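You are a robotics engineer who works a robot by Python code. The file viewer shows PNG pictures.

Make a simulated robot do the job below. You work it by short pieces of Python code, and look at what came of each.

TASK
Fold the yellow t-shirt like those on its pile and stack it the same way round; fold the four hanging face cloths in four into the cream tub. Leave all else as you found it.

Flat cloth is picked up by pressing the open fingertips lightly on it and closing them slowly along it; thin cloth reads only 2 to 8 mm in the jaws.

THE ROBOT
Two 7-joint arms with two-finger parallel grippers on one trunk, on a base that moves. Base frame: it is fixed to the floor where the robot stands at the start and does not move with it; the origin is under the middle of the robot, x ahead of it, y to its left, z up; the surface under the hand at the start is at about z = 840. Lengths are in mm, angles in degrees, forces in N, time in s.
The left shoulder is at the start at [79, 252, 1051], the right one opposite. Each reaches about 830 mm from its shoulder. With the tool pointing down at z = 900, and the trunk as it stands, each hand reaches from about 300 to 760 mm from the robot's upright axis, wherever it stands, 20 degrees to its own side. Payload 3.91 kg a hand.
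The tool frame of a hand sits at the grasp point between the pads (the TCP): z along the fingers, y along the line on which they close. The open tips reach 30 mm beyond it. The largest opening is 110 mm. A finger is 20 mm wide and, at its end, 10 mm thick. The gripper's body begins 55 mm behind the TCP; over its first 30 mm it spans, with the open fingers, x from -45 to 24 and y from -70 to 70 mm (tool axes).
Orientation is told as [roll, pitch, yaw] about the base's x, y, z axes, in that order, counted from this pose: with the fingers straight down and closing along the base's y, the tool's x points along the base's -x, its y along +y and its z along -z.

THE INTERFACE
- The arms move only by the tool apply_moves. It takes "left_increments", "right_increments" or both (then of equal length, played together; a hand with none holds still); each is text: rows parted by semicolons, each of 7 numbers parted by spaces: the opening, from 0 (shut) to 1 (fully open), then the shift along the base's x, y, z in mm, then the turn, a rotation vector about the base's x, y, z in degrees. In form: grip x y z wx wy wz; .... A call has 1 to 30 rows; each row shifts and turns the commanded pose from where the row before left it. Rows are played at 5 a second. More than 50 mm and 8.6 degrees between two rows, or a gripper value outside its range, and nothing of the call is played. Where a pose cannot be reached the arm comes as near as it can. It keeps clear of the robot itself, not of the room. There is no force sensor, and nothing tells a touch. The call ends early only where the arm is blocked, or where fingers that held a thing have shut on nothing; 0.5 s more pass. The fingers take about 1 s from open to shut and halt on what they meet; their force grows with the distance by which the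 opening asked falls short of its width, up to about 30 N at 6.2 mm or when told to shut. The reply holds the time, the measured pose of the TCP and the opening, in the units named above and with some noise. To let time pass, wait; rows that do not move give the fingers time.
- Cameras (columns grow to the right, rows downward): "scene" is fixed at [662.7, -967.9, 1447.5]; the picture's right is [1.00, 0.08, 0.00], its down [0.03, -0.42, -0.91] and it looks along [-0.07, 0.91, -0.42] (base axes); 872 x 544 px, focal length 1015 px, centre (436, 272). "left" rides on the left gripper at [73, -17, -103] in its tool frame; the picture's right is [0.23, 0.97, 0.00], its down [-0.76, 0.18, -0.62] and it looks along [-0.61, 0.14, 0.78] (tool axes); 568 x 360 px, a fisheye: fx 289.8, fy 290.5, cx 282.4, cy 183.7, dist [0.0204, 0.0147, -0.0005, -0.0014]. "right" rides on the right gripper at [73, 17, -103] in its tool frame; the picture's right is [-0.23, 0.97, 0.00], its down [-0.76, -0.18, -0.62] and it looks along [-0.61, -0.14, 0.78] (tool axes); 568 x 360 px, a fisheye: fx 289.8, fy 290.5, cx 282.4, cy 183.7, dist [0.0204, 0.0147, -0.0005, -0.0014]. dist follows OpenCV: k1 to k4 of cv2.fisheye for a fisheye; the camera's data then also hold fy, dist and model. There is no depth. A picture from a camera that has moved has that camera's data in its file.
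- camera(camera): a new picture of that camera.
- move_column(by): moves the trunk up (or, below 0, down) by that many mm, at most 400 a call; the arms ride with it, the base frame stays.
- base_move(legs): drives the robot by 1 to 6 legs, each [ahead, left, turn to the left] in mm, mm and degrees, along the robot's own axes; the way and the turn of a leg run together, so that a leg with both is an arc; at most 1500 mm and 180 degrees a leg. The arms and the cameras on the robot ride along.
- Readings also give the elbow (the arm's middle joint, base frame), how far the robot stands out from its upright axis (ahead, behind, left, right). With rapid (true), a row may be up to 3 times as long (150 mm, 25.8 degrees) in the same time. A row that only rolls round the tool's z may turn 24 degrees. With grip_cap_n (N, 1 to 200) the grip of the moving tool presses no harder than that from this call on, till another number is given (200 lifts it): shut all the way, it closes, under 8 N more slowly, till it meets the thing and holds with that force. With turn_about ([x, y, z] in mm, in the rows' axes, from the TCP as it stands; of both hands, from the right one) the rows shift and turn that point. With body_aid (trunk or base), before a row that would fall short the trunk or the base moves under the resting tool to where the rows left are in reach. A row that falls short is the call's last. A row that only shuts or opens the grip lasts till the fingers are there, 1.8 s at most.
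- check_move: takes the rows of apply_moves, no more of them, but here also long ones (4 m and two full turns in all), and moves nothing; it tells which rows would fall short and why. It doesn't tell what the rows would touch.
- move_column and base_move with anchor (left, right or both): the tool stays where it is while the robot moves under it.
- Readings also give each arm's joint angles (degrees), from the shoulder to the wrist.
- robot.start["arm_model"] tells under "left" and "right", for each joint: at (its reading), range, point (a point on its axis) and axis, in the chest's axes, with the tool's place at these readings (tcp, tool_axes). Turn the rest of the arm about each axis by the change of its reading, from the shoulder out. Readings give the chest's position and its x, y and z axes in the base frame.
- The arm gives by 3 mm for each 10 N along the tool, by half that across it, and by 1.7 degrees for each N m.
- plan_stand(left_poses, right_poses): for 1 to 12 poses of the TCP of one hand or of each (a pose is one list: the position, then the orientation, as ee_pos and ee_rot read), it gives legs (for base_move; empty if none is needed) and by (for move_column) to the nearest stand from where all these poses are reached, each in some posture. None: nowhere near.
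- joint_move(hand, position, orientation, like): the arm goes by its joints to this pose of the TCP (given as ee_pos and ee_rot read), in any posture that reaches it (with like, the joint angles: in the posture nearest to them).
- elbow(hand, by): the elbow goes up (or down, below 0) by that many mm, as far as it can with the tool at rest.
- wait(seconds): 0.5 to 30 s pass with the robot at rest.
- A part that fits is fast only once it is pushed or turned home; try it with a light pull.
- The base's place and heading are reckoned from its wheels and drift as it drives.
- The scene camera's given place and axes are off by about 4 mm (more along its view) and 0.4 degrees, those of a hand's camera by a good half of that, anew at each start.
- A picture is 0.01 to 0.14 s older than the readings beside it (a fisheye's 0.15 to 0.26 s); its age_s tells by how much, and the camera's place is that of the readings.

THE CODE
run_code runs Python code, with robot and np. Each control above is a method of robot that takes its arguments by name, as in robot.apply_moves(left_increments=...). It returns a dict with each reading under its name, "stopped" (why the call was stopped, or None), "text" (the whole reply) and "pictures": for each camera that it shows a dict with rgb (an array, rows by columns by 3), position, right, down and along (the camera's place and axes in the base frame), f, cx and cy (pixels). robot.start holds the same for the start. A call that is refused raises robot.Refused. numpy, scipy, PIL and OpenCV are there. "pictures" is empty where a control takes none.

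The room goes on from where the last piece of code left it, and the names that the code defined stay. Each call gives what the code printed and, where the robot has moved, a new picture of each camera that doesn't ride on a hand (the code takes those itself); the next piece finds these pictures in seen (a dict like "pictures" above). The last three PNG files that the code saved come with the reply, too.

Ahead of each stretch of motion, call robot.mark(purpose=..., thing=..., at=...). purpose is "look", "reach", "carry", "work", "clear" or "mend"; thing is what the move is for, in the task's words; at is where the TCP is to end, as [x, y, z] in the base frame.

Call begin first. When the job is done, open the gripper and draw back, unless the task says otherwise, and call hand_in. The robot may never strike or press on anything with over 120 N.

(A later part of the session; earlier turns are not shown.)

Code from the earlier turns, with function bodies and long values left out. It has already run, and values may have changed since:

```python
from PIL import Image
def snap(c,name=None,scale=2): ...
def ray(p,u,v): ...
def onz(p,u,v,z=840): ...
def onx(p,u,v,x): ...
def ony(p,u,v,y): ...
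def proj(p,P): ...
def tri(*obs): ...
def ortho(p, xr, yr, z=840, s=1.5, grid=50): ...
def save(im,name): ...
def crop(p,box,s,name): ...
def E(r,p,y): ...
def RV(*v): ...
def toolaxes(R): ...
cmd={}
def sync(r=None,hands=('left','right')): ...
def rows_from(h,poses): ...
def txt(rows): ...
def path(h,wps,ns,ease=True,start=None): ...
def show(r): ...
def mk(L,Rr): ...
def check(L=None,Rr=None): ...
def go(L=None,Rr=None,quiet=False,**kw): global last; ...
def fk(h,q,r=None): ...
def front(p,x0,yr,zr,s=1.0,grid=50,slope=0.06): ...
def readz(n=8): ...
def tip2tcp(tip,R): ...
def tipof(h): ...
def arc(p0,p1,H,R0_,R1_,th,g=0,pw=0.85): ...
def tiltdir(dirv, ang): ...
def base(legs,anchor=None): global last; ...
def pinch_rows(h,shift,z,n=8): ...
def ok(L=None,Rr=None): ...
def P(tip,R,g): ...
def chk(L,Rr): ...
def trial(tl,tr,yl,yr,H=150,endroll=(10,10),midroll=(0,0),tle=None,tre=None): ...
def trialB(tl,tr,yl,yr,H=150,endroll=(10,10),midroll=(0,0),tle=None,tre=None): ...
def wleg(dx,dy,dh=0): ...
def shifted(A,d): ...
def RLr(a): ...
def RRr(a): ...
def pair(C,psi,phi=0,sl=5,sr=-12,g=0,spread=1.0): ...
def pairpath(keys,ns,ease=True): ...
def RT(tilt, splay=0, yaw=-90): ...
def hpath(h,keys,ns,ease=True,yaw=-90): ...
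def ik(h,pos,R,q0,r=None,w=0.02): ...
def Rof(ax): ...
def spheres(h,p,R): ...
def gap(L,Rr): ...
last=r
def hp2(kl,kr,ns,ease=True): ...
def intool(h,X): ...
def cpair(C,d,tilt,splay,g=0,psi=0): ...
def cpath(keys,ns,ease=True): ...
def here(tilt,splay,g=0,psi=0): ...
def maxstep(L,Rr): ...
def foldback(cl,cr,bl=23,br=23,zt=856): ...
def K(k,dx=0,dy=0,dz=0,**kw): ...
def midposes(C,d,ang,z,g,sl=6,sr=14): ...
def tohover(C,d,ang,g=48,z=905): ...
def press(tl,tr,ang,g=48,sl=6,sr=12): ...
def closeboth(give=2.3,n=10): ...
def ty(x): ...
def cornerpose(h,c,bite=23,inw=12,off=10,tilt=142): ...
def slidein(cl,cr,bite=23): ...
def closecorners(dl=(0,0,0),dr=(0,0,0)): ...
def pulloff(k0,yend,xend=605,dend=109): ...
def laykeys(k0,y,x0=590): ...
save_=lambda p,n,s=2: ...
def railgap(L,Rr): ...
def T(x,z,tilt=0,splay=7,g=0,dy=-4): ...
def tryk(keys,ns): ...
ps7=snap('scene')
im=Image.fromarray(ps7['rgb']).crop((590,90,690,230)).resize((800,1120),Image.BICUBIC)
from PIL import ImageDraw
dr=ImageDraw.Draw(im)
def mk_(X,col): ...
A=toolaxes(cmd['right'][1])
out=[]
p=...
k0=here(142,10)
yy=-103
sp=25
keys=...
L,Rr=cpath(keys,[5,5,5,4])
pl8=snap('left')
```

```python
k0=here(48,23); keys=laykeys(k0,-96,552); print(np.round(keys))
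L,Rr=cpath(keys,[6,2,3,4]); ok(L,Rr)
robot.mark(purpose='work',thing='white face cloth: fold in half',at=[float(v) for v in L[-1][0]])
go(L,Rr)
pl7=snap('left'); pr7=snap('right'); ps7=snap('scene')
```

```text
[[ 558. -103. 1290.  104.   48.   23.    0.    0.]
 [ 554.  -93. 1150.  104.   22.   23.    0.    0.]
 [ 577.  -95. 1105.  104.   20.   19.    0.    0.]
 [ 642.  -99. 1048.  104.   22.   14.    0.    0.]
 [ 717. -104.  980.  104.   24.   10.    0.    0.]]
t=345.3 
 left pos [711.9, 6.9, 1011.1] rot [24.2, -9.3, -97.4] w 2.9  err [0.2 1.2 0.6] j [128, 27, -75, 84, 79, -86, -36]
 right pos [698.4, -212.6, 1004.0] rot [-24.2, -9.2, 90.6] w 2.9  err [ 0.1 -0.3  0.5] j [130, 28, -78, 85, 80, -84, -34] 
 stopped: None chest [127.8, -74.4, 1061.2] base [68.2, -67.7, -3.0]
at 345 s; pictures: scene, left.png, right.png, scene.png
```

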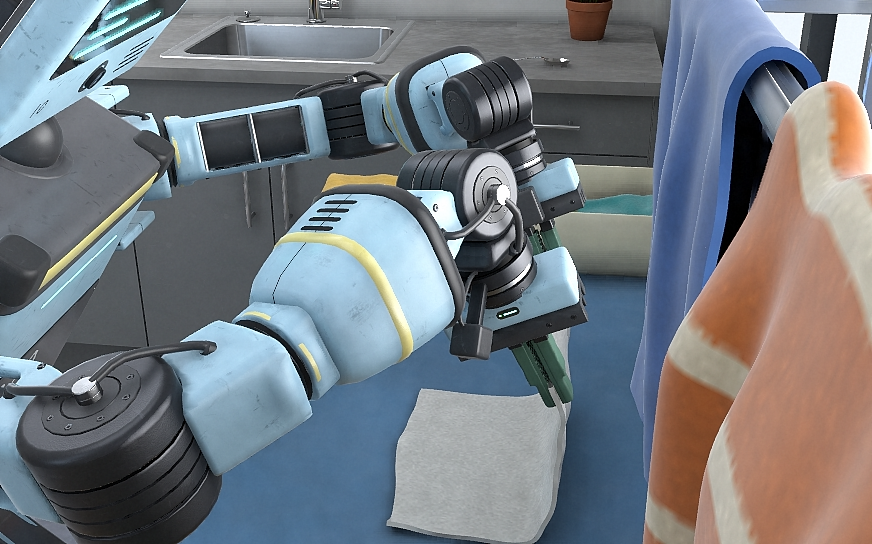

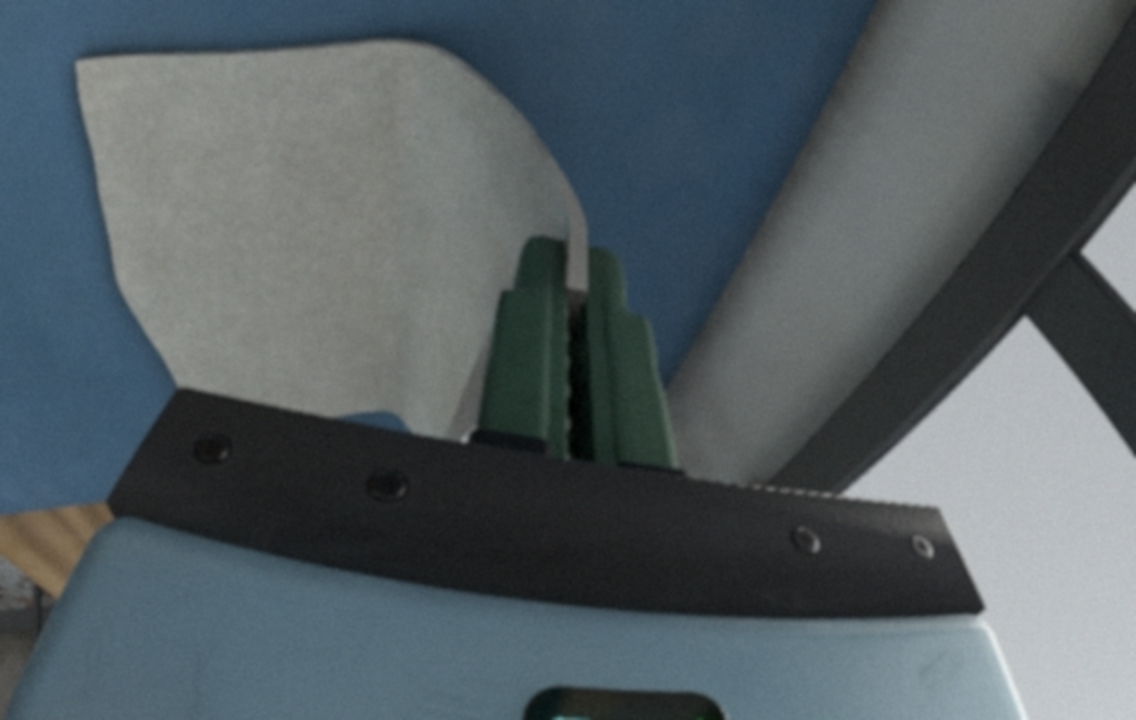

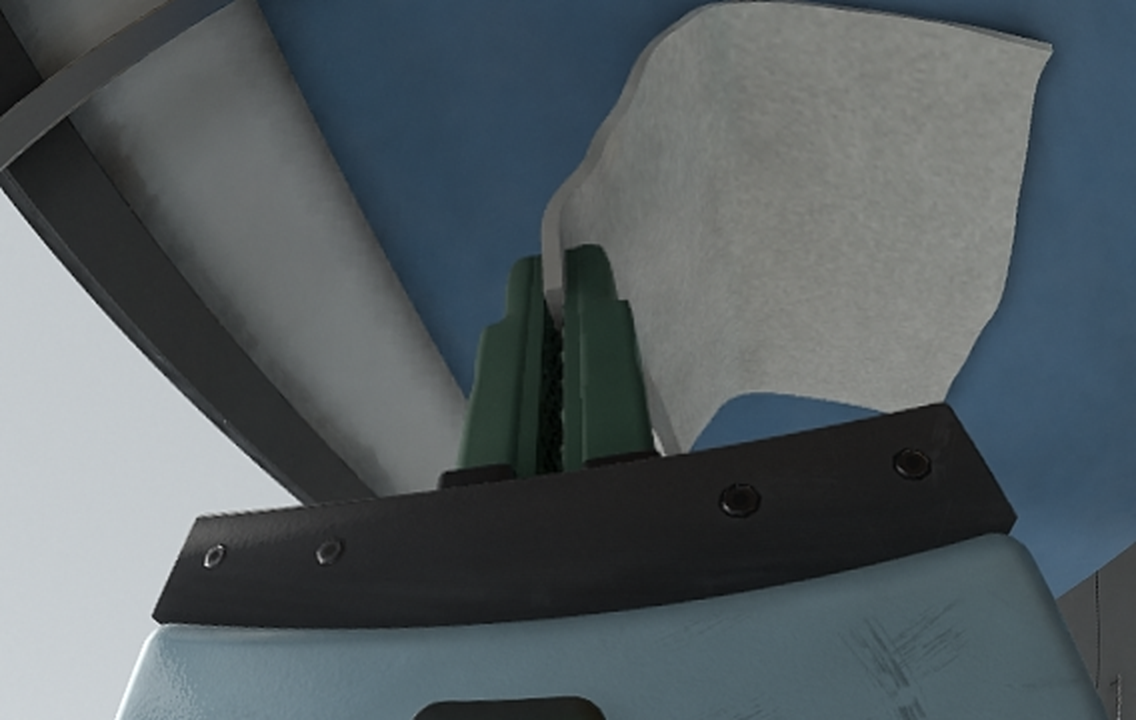

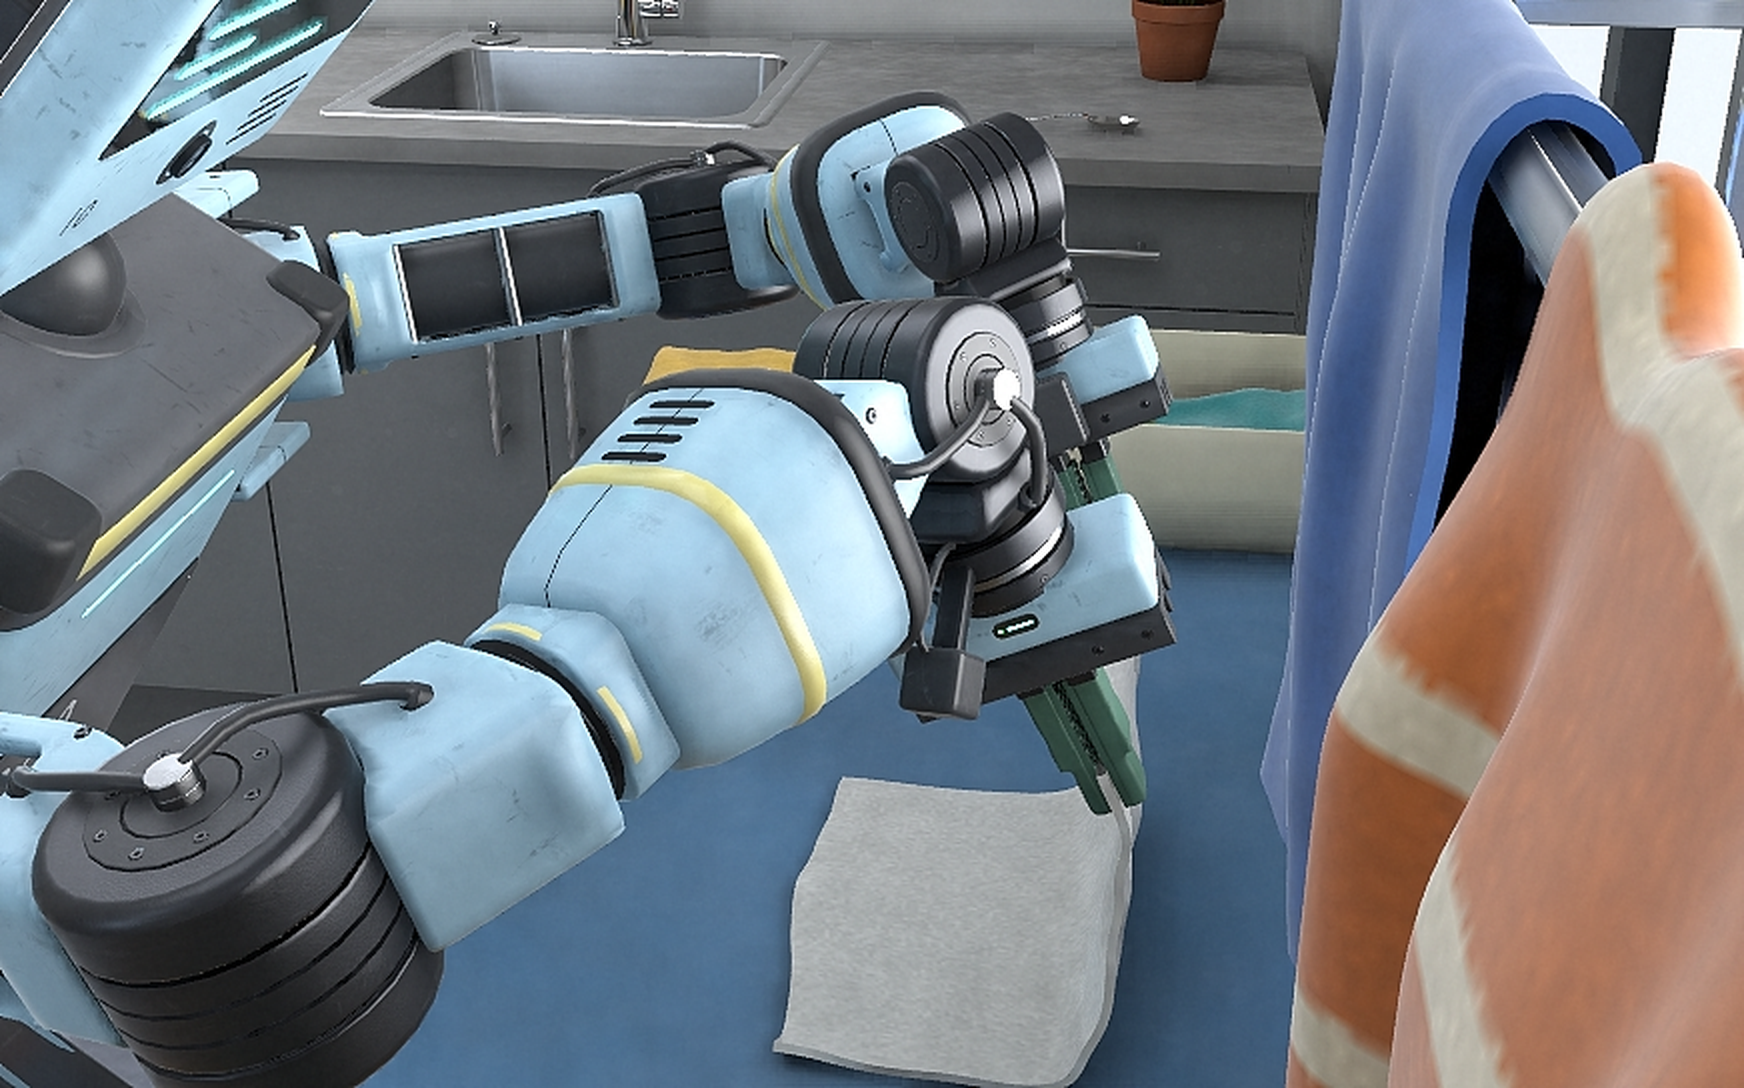

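```python
for nm,px in (('post top',(148,181)),('green corner',(71,168)),('wood edge',(2,148))):
    print(nm,[onz(pl8,*px,z).round() for z in (840,950,1050)])
cl=onz(pl7,38,30.5,850); cr=onz(pr7,526.5,23.5,843); print(cl,cr, onz(ps7,421.5,389,846),onz(ps7,387,524,846))
keys=foldback(cl,cr,24,22); print(np.round(keys,1))
L,Rr=cpath(keys,[4,4,4]); ok(L,Rr)
c,r=spheres('right',*Rr[-1][:2]); print(np.round(np.c_[c,r])); print([ (k,v) for k,v in last.items() if 'elbow' in k])
```

```text
post top [array([ 528., -751.,  840.]), array([ 520., -560.,  950.]), array([ 512., -386., 1050.])]
green corner [array([ 369., -472.,  840.]), array([ 395., -342.,  950.]), array([ 419., -224., 1050.])]
wood edge [array([ 287., -290.,  840.]), array([ 331., -200.,  950.]), array([ 371., -117., 1050.])]
[570.1  27.1 850. ] [ 557.4 -222.4  843. ] [570.9  18.2 846. ] [ 560.4 -221.2  846. ]
end [586.8 -97.8 846.5] psi 0.1 spacing 111.8775055085497 104.0
[[ 717.  -104.   980.   104.    24.    10.     0.     0. ]
 [ 674.  -102.   955.   104.    30.    10.     0.     0. ]
 [ 623.2  -99.5  910.   104.    38.    10.     0.     0.1]
 [ 586.8  -97.8  856.   104.    44.    10.     0.     0.1]]
[[ 575. -203.  858.   14.]
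 [ 552. -203.  853.   16.]
 [ 581. -205.  881.   16.]
 [ 542. -209.  891.   30.]
 [ 484. -204.  902.   42.]
 [ 534. -207.  950.   42.]
 [ 483. -215.  952.   48.]
 [ 428. -231. 1008.   62.]
 [ 477. -291.  929.   24.]]
[('left_elbow', [471.1, 285.8, 1085.1]), ('right_elbow', [431.3, -469.9, 1091.9])]
at 345 s; pictures: scene
```

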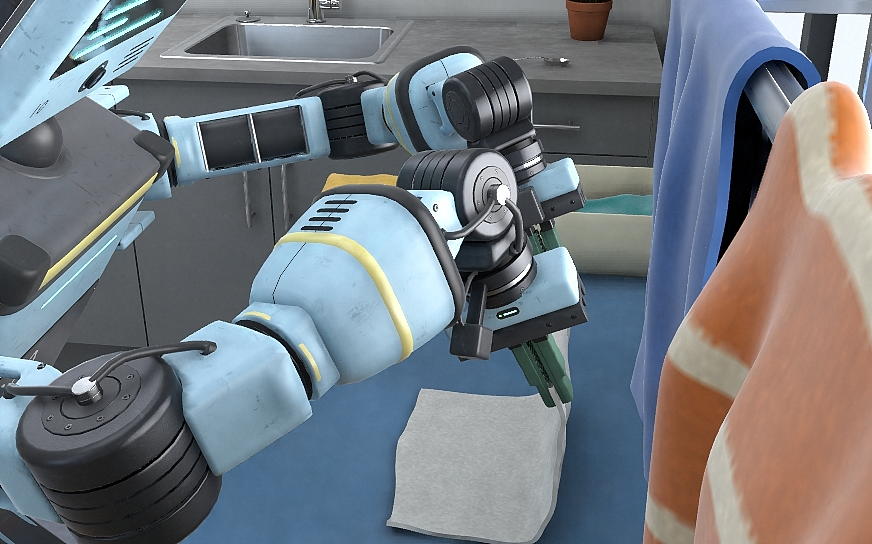

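```python
go(L,Rr)
pl8=snap('left'); pr8=snap('right'); ps8=snap('scene'); crop(ps8,(330,330,600,544),5,'scene.png'); print(last['right_elbow'])
```

```text
t=348.2 
 left pos [572.3, 13.8, 881.3] rot [44.5, -7.3, -100.3] w 2.9  err [-0.5  1.4  0.5] j [113, 42, -87, 132, 38, -82, -2]
 right pos [559.4, -205.7, 875.1] rot [-44.3, -7.3, 93.8] w 2.9  err [-0.4 -0.1  1.3] j [115, 41, -90, 132, 38, -81, 1] 
 stopped: None chest [127.8, -74.4, 1061.4] base [68.2, -67.7, -3.0]
[388.0, -538.0, 1013.9]
at 348 s; pictures: scene, left.png, right.png, scene.png
```

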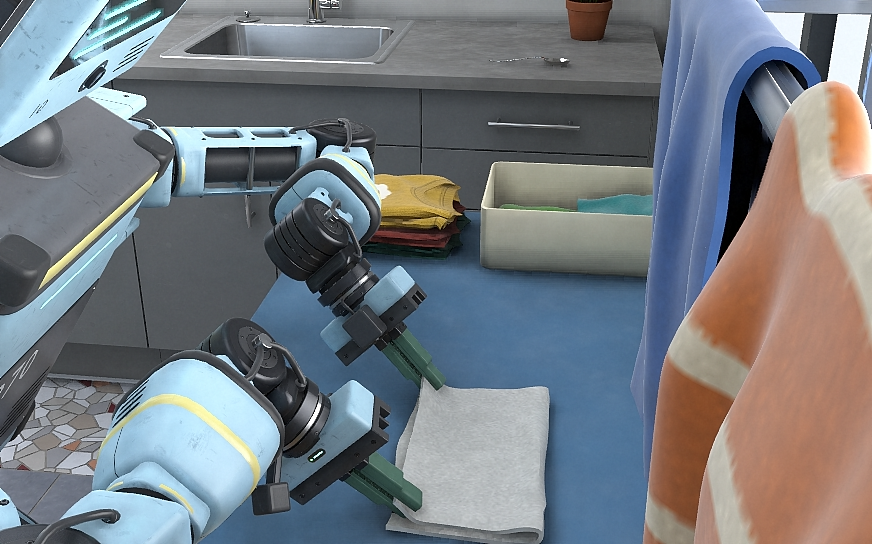

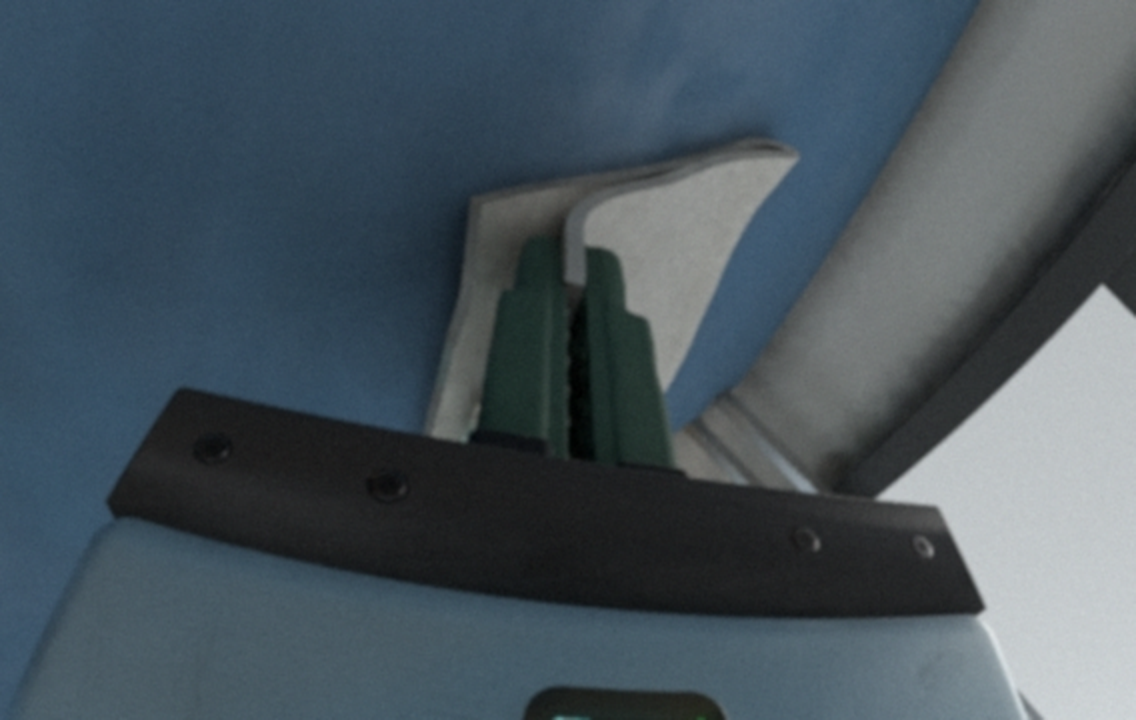

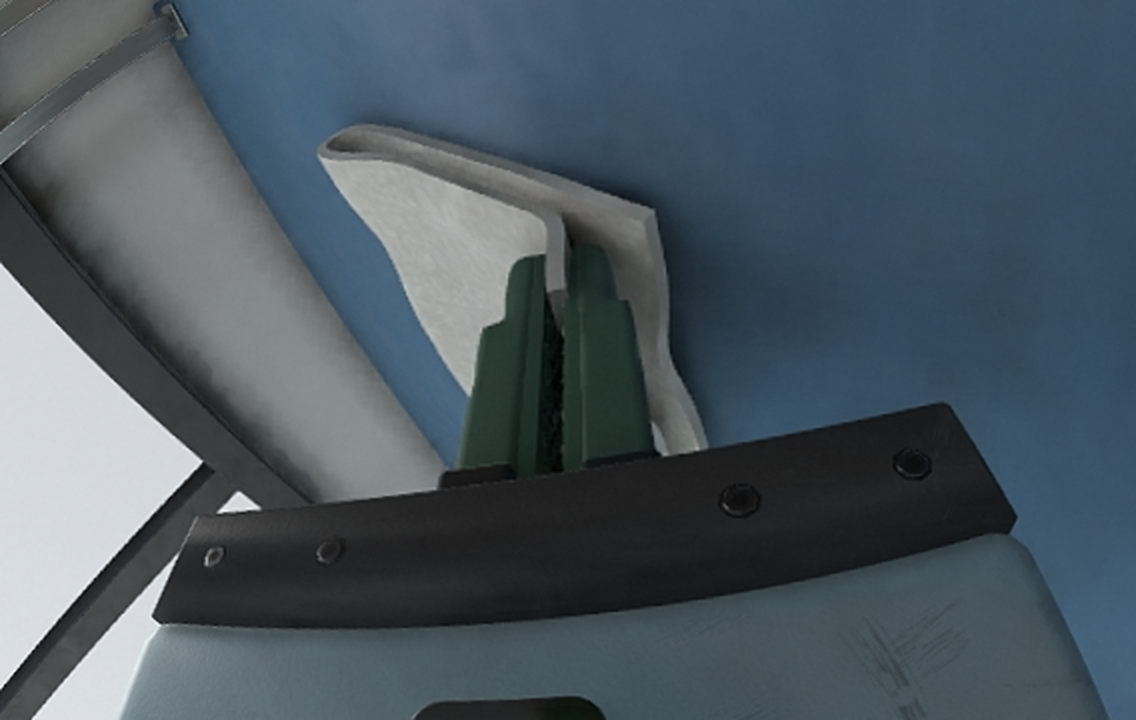

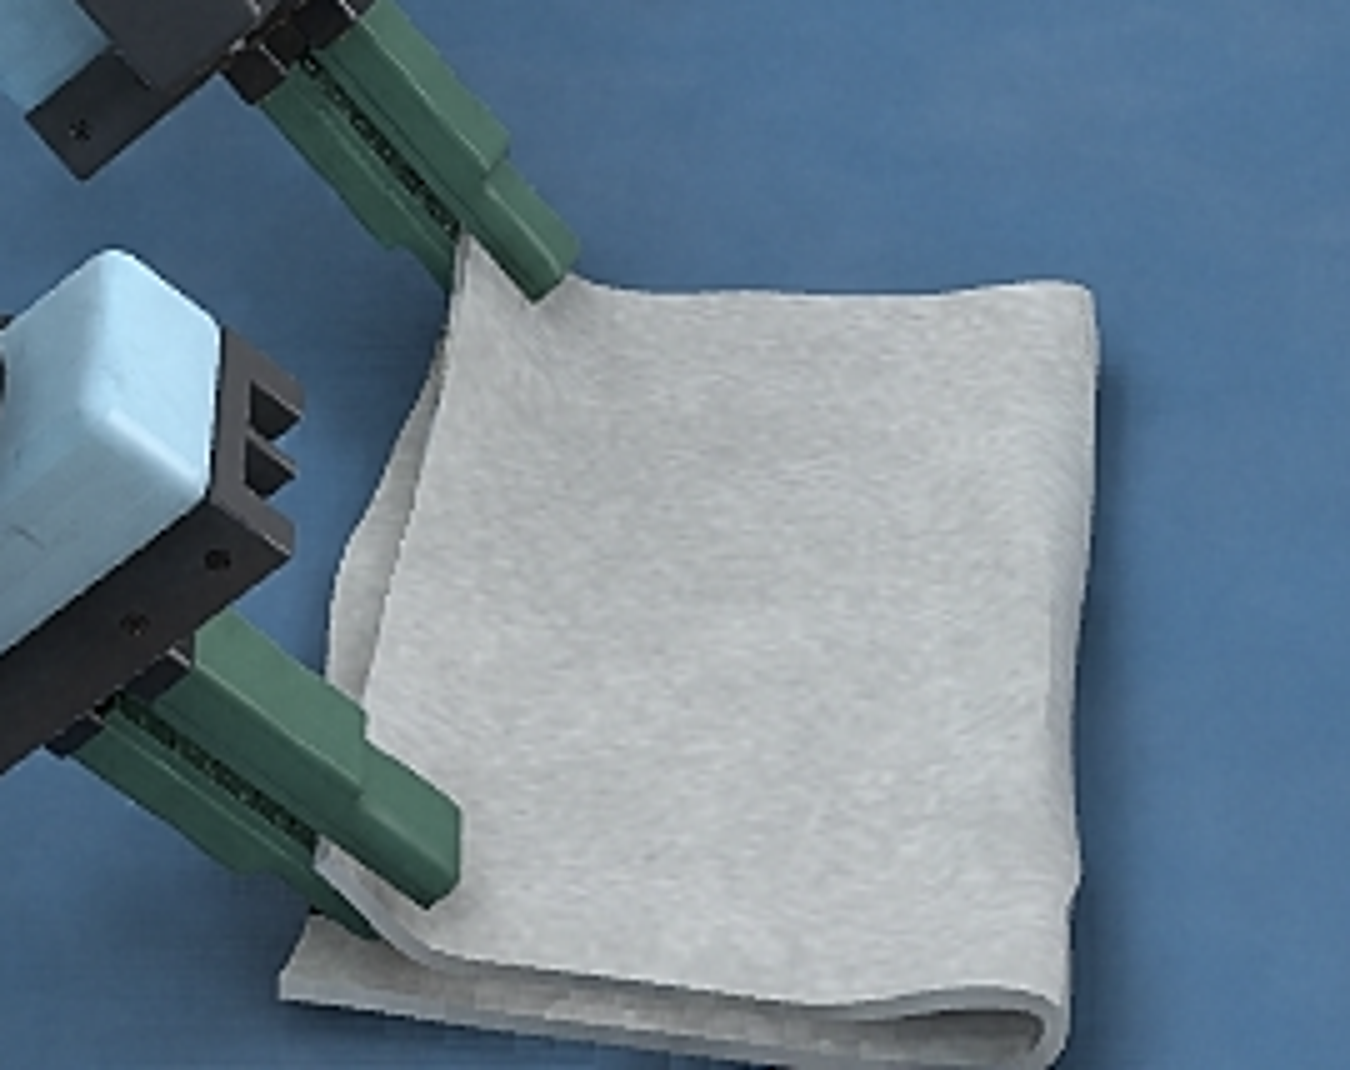

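```python
psi=keys[-1][7]
k0=here(44,10,0,psi)
L,Rr=cpath([k0,K(k0,-2,0,7,g=18),K(k0,-36,2,18,g=22,tilt=36)],[2,3],ease=False); ok(L,Rr)
robot.mark(purpose='clear',thing='white face cloth',at=[float(v) for v in L[-1][0]])
go(L,Rr)
ps8=snap('scene'); pl8=snap('left'); pr8=snap('right')
Image.fromarray(ortho(ps8,(500,780),(-280,70),z=848,s=3)).save('o.png')
```

```text
t=350.0 
 left pos [539.5, 15.3, 902.4] rot [36.6, -7.9, -99.3] w 21.8  err [-0.4  1.1  1. ] j [116, 42, -82, 135, 52, -87, -1]
 right pos [527.3, -203.4, 895.5] rot [-36.4, -8.0, 92.6] w 21.8  err [0.4 0.4 1.1] j [119, 41, -87, 135, 52, -85, 2] 
 stopped: None chest [127.7, -74.3, 1060.9] base [68.2, -67.6, -3.0]
at 350 s; pictures: scene, left.png, right.png, o.png
```

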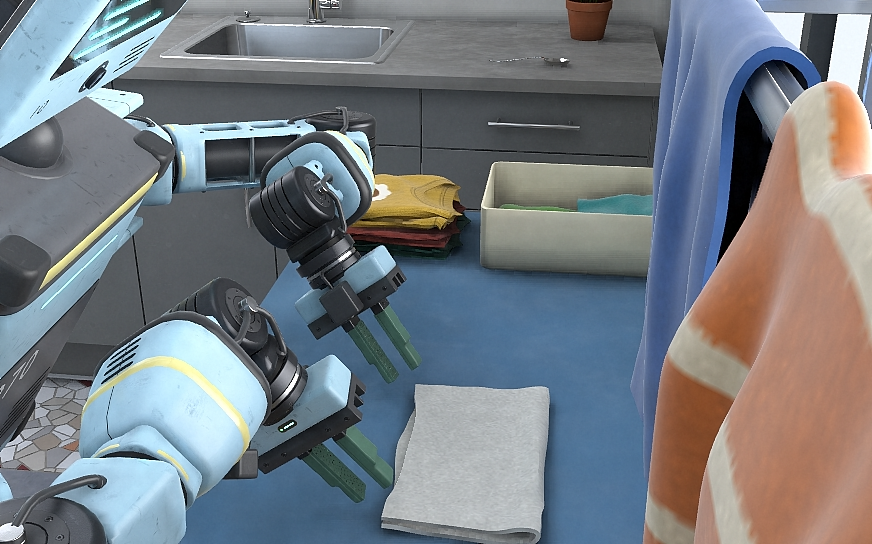

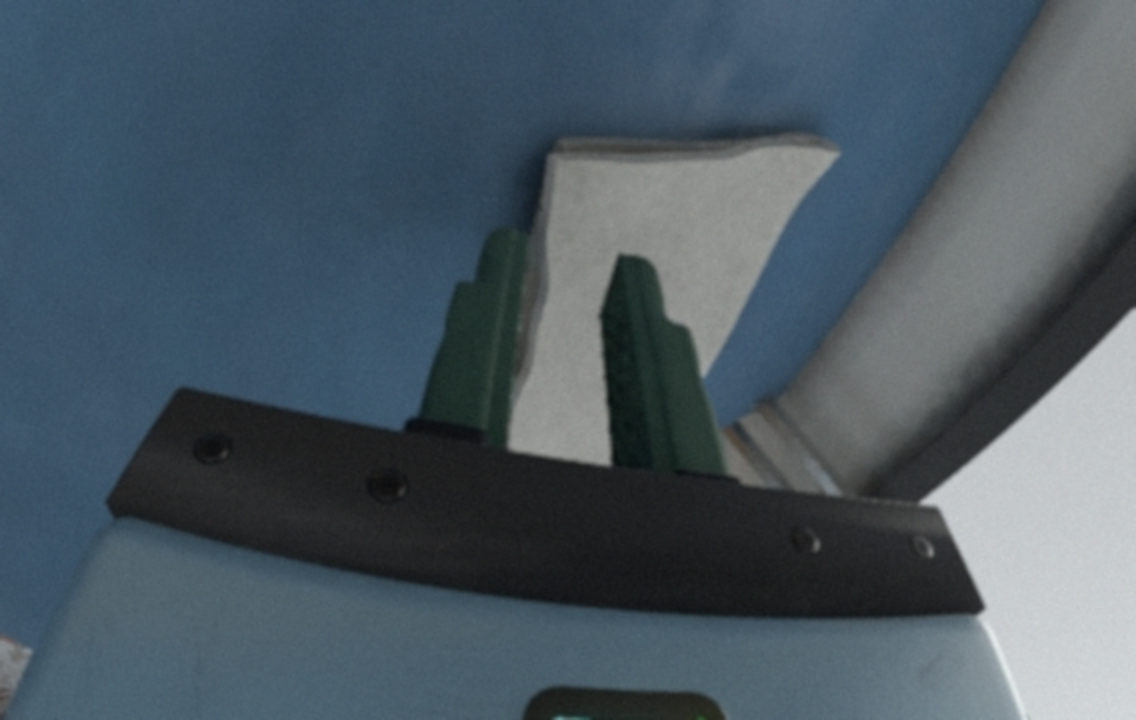

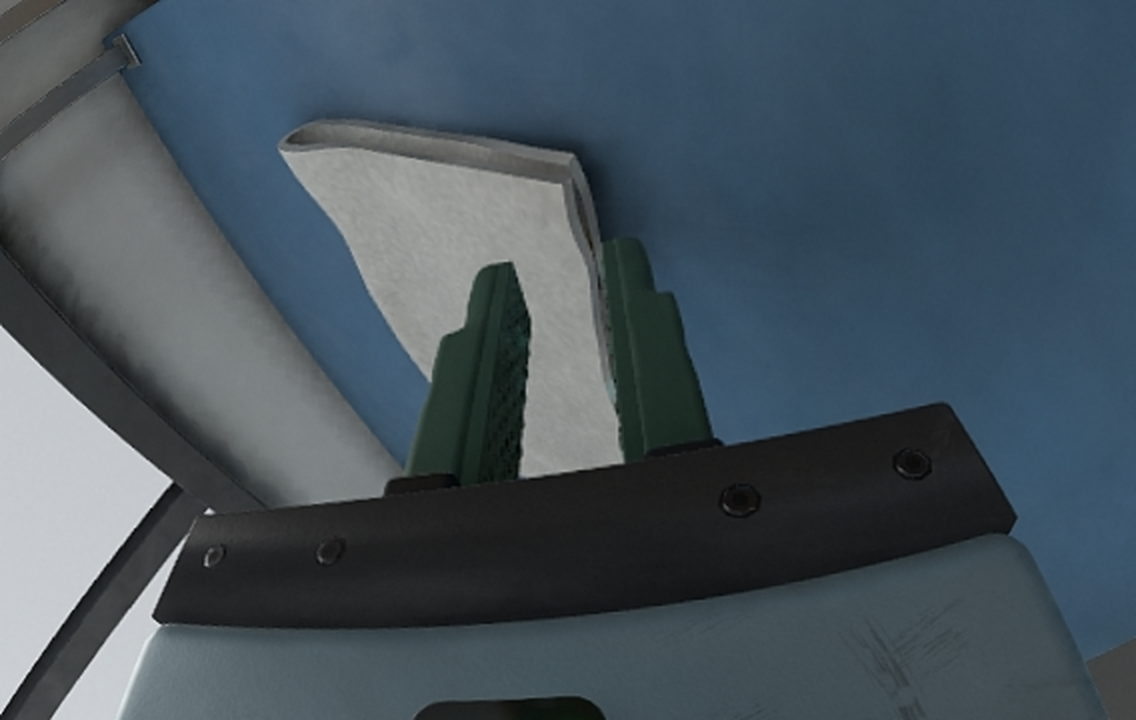

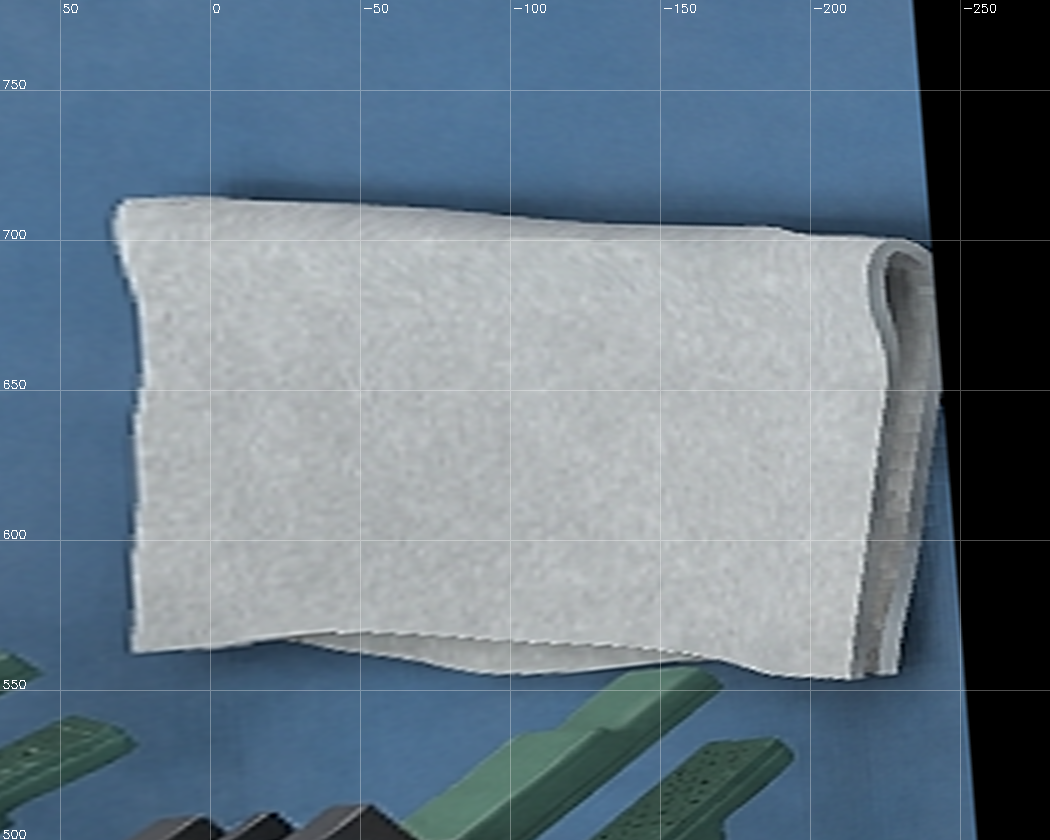

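```python
ang=-3.5
L,Rr=tohover((630,-101),57,ang); ok(L,Rr); print(gap(L,Rr))
robot.mark(purpose='reach',thing='white face cloth: middle line',at=[float(v) for v in L[-1][0]])
go(L,Rr)
pl7=snap('left'); pr7=snap('right')
a=ortho(pl7,(500,760),(-270,70),z=852,s=2.5); b=ortho(pr7,(500,760),(-270,70),z=845,s=2.5)
Image.fromarray(np.hstack([a,b])).save('o.png')
```

```text
[136. 129. 122. 115. 108. 101.  93.  85.  76.  67.  59.  51.  47.  46.]
t=353.3 
 left pos [689.7, -103.1, 939.2] rot [0.2, -6.2, 176.5] w 47.7  err [-0.3  1.6  0.9] j [129, -5, -84, 38, 94, -102, -136]
 right pos [565.8, -96.6, 930.9] rot [-0.3, -13.8, -3.3] w 47.7  err [-0.1  0.5  0.3] j [123, 13, -79, 100, 78, -100, 85] 
 stopped: None chest [127.8, -74.3, 1060.9] base [68.2, -67.7, -3.0]
at 353 s; pictures: scene, left.png, right.png, o.png
```

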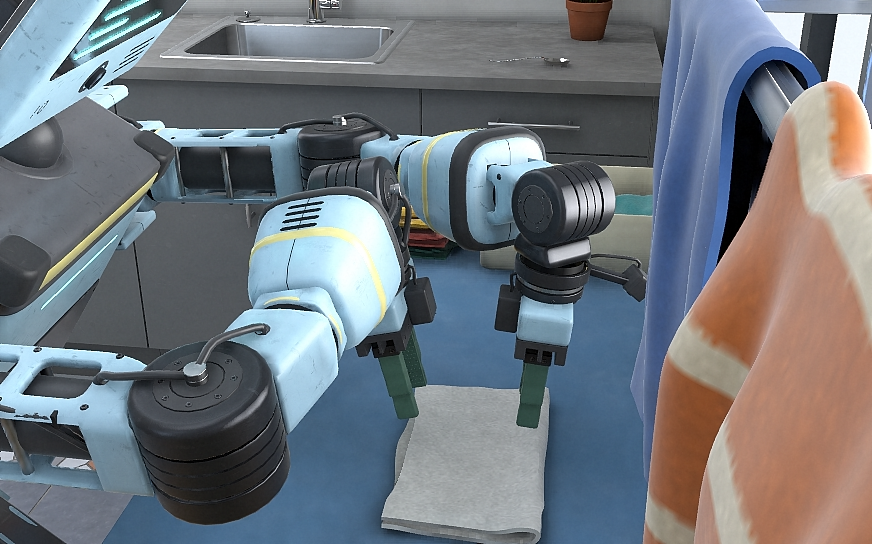

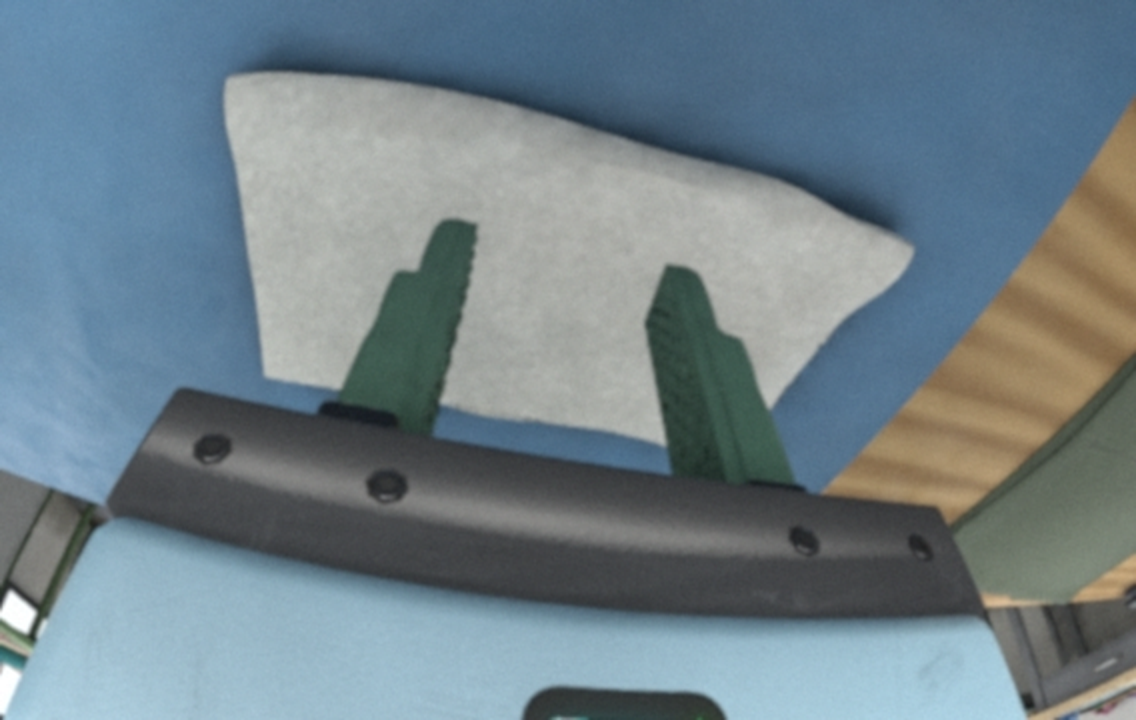

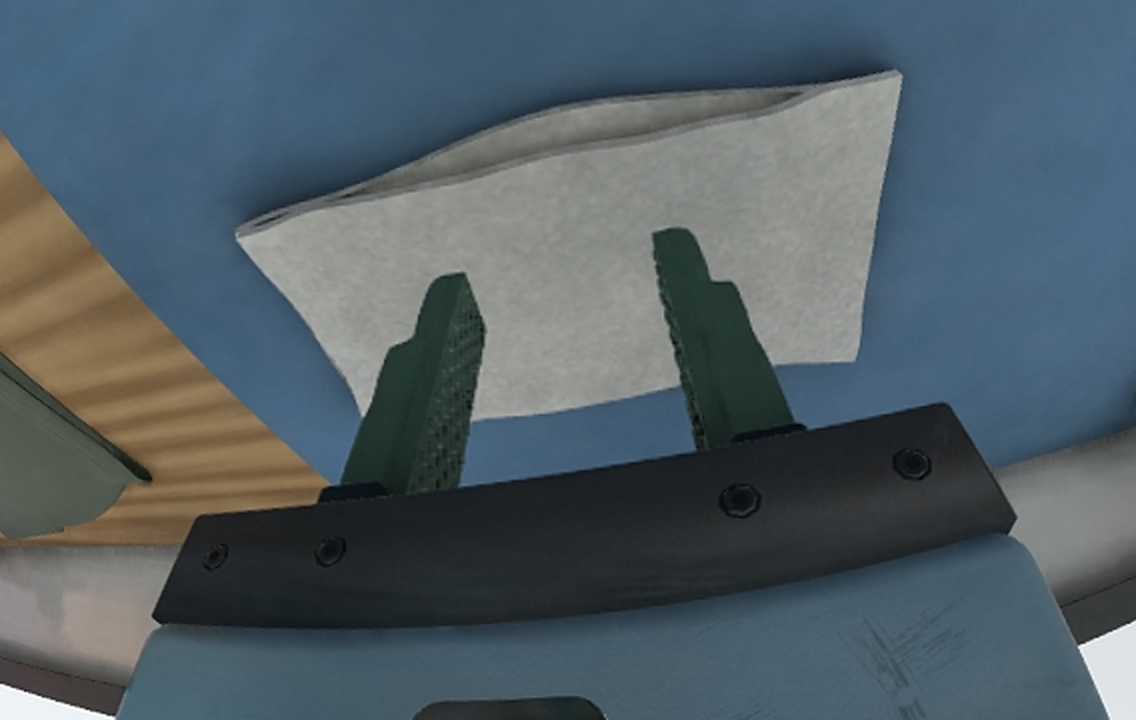

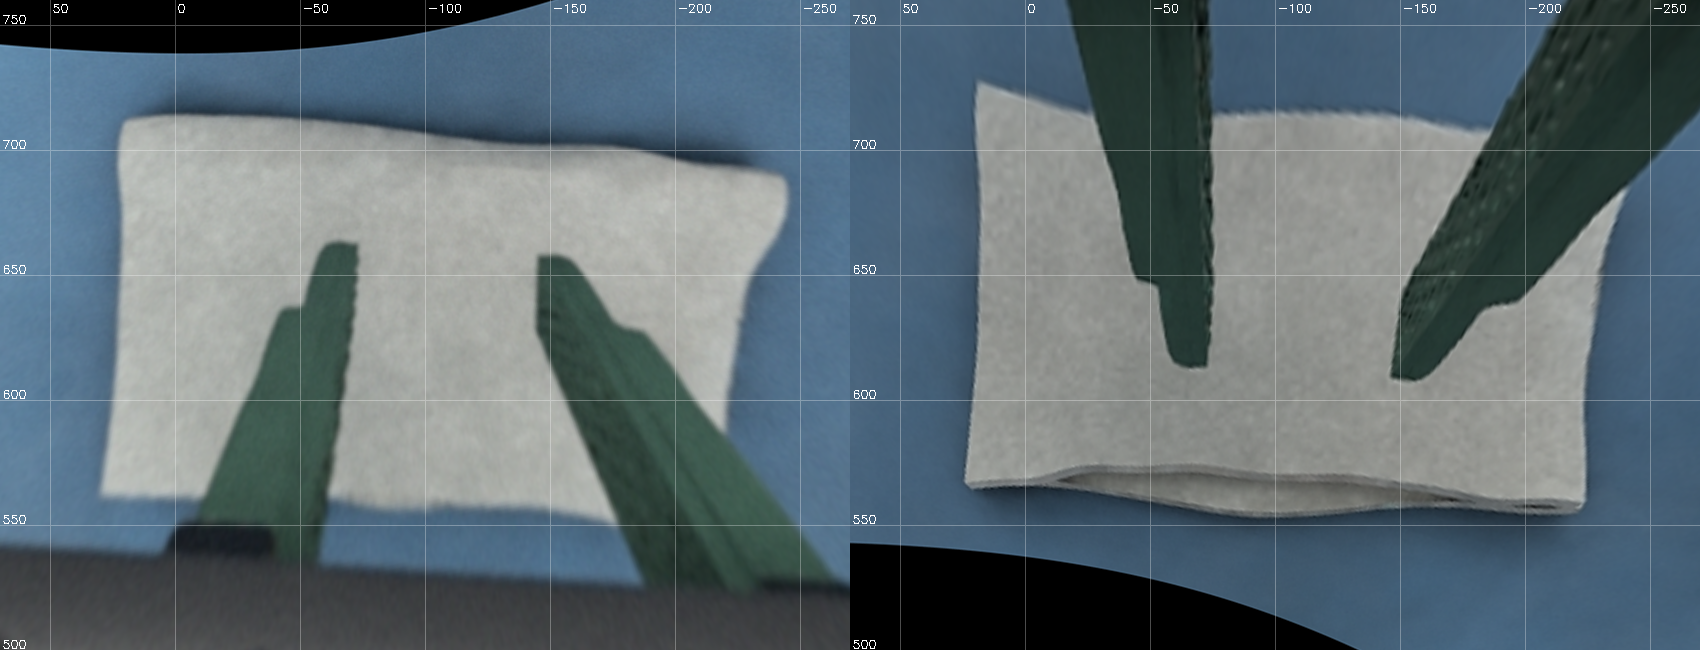

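```python
ang=-3.2
press((686,-106.5,849),(574,-100,842),ang)
closeboth()
pl8=snap('left'); pr8=snap('right')
```

```text
t=354.5 
 left pos [688.6, -105.6, 882.6] rot [0.2, -6.0, 176.6] w 47.5  err [-0.5  1.1  3.8] j [123, -4, -85, 42, 91, -98, -134]
 right pos [567.6, -99.8, 874.1] rot [-0.2, -12.2, -3.2] w 47.7  err [-0.2 -0.1  2.8] j [118, 14, -83, 100, 74, -96, 84] 
 stopped: None chest [127.3, -74.2, 1060.3] base [68.2, -67.7, -3.0]
t=359.0 
 left pos [688.6, -105.7, 882.2] rot [0.2, -5.8, 176.5] w 4.4  err [-0.5  1.   1.9] j [124, -4, -87, 42, 92, -97, -134]
 right pos [567.5, -99.7, 874.2] rot [0.0, -12.2, -3.1] w 8.6  err [-0.3 -0.   2.4] j [118, 14, -83, 100, 74, -95, 84] 
 stopped: None chest [126.9, -74.2, 1062.5] base [68.2, -67.7, -3.0]
at 359 s; pictures: scene, left.png, right.png
```

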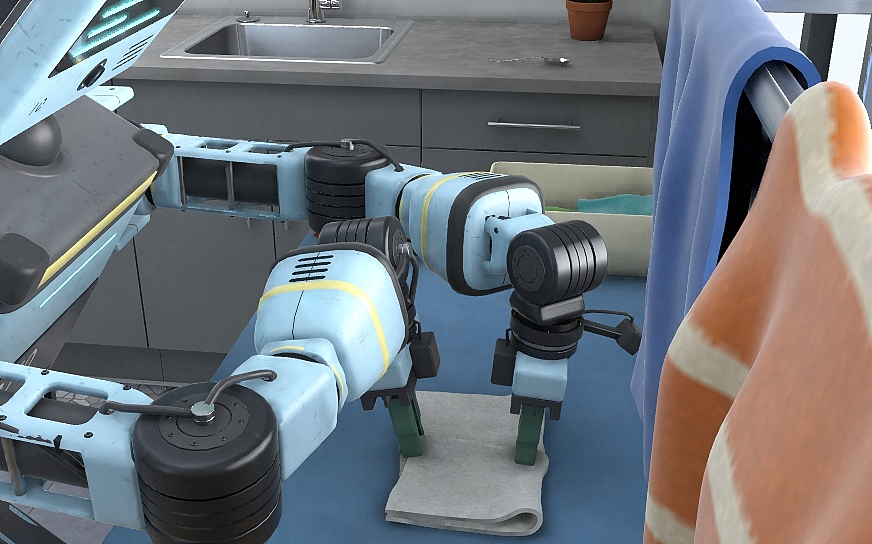

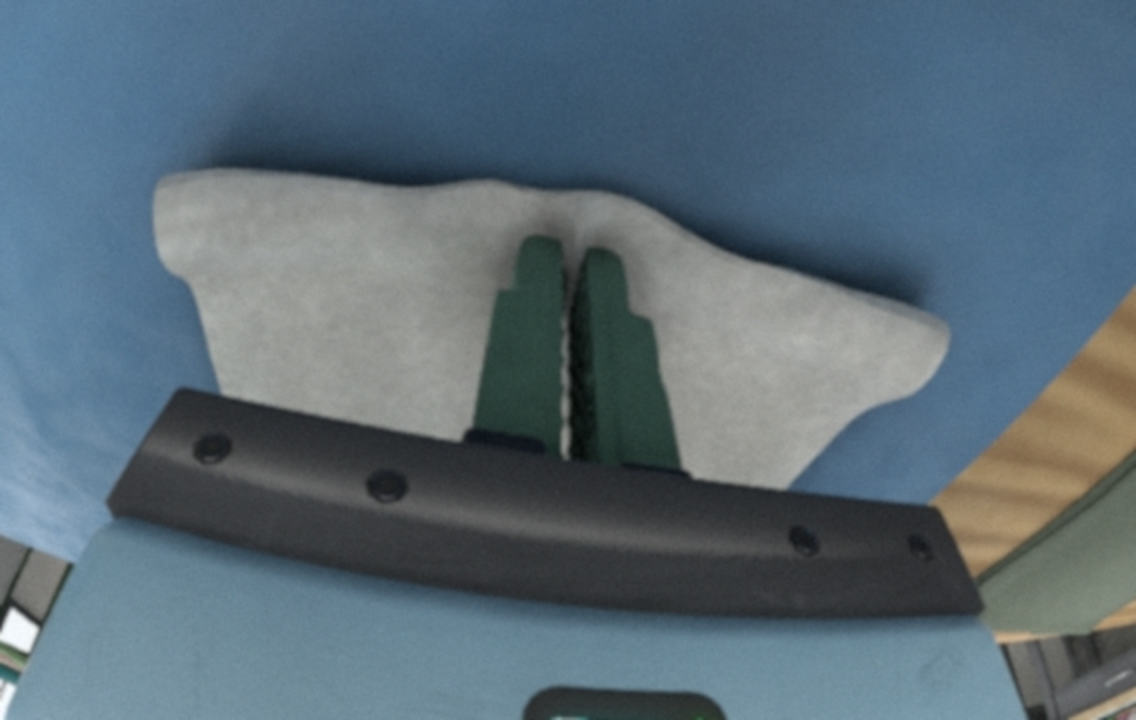

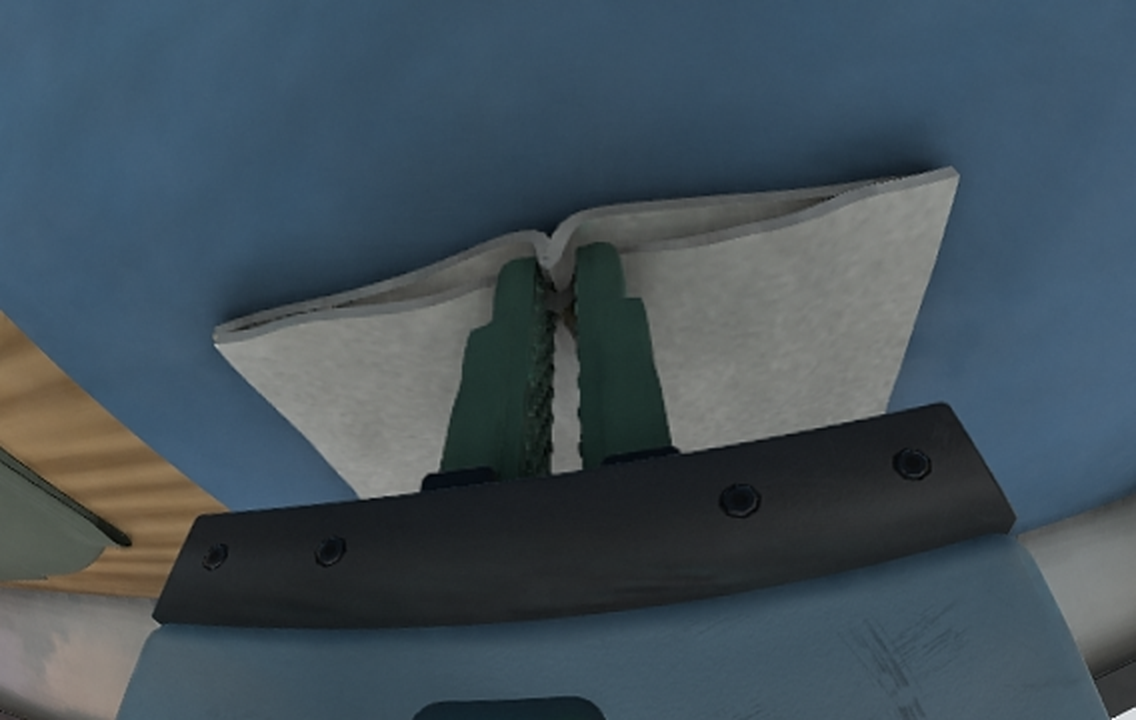

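```python
k0=here(0,9,0,-90+3.5+ang); d=k0[3]; print(np.round(k0,1))
L,Rr=cpath([k0,[624,-99,953,d,0,9,0,-86]],[6]); ok(L,Rr); print(gap(L,Rr))
robot.mark(purpose='work',thing='white face cloth: second fold',at=[float(v) for v in L[-1][0]])
go(L,Rr)
pl8=snap('left'); pr8=snap('right'); ps8=snap('scene'); crop(ps8,(340,300,600,520),5,'scene.png')
```

```text
[ 630.  -103.2  846.5   56.1    0.     9.     0.   -89.7]
[41. 41. 41. 41. 41. 41.]
t=360.6 
 left pos [683.5, -97.3, 986.7] rot [0.0, -8.8, -179.8] w 4.2  err [-1.3  1.2  0.6] j [133, -7, -81, 32, 95, -108, -134]
 right pos [563.0, -99.8, 980.4] rot [-0.3, -9.0, 0.5] w 8.6  err [-0.2 -0.3  1.3] j [130, 13, -78, 95, 89, -101, 78] 
 stopped: None chest [128.1, -74.3, 1060.7] base [68.2, -67.7, -3.0]
at 361 s; pictures: scene, left.png, right.png, scene.png
```

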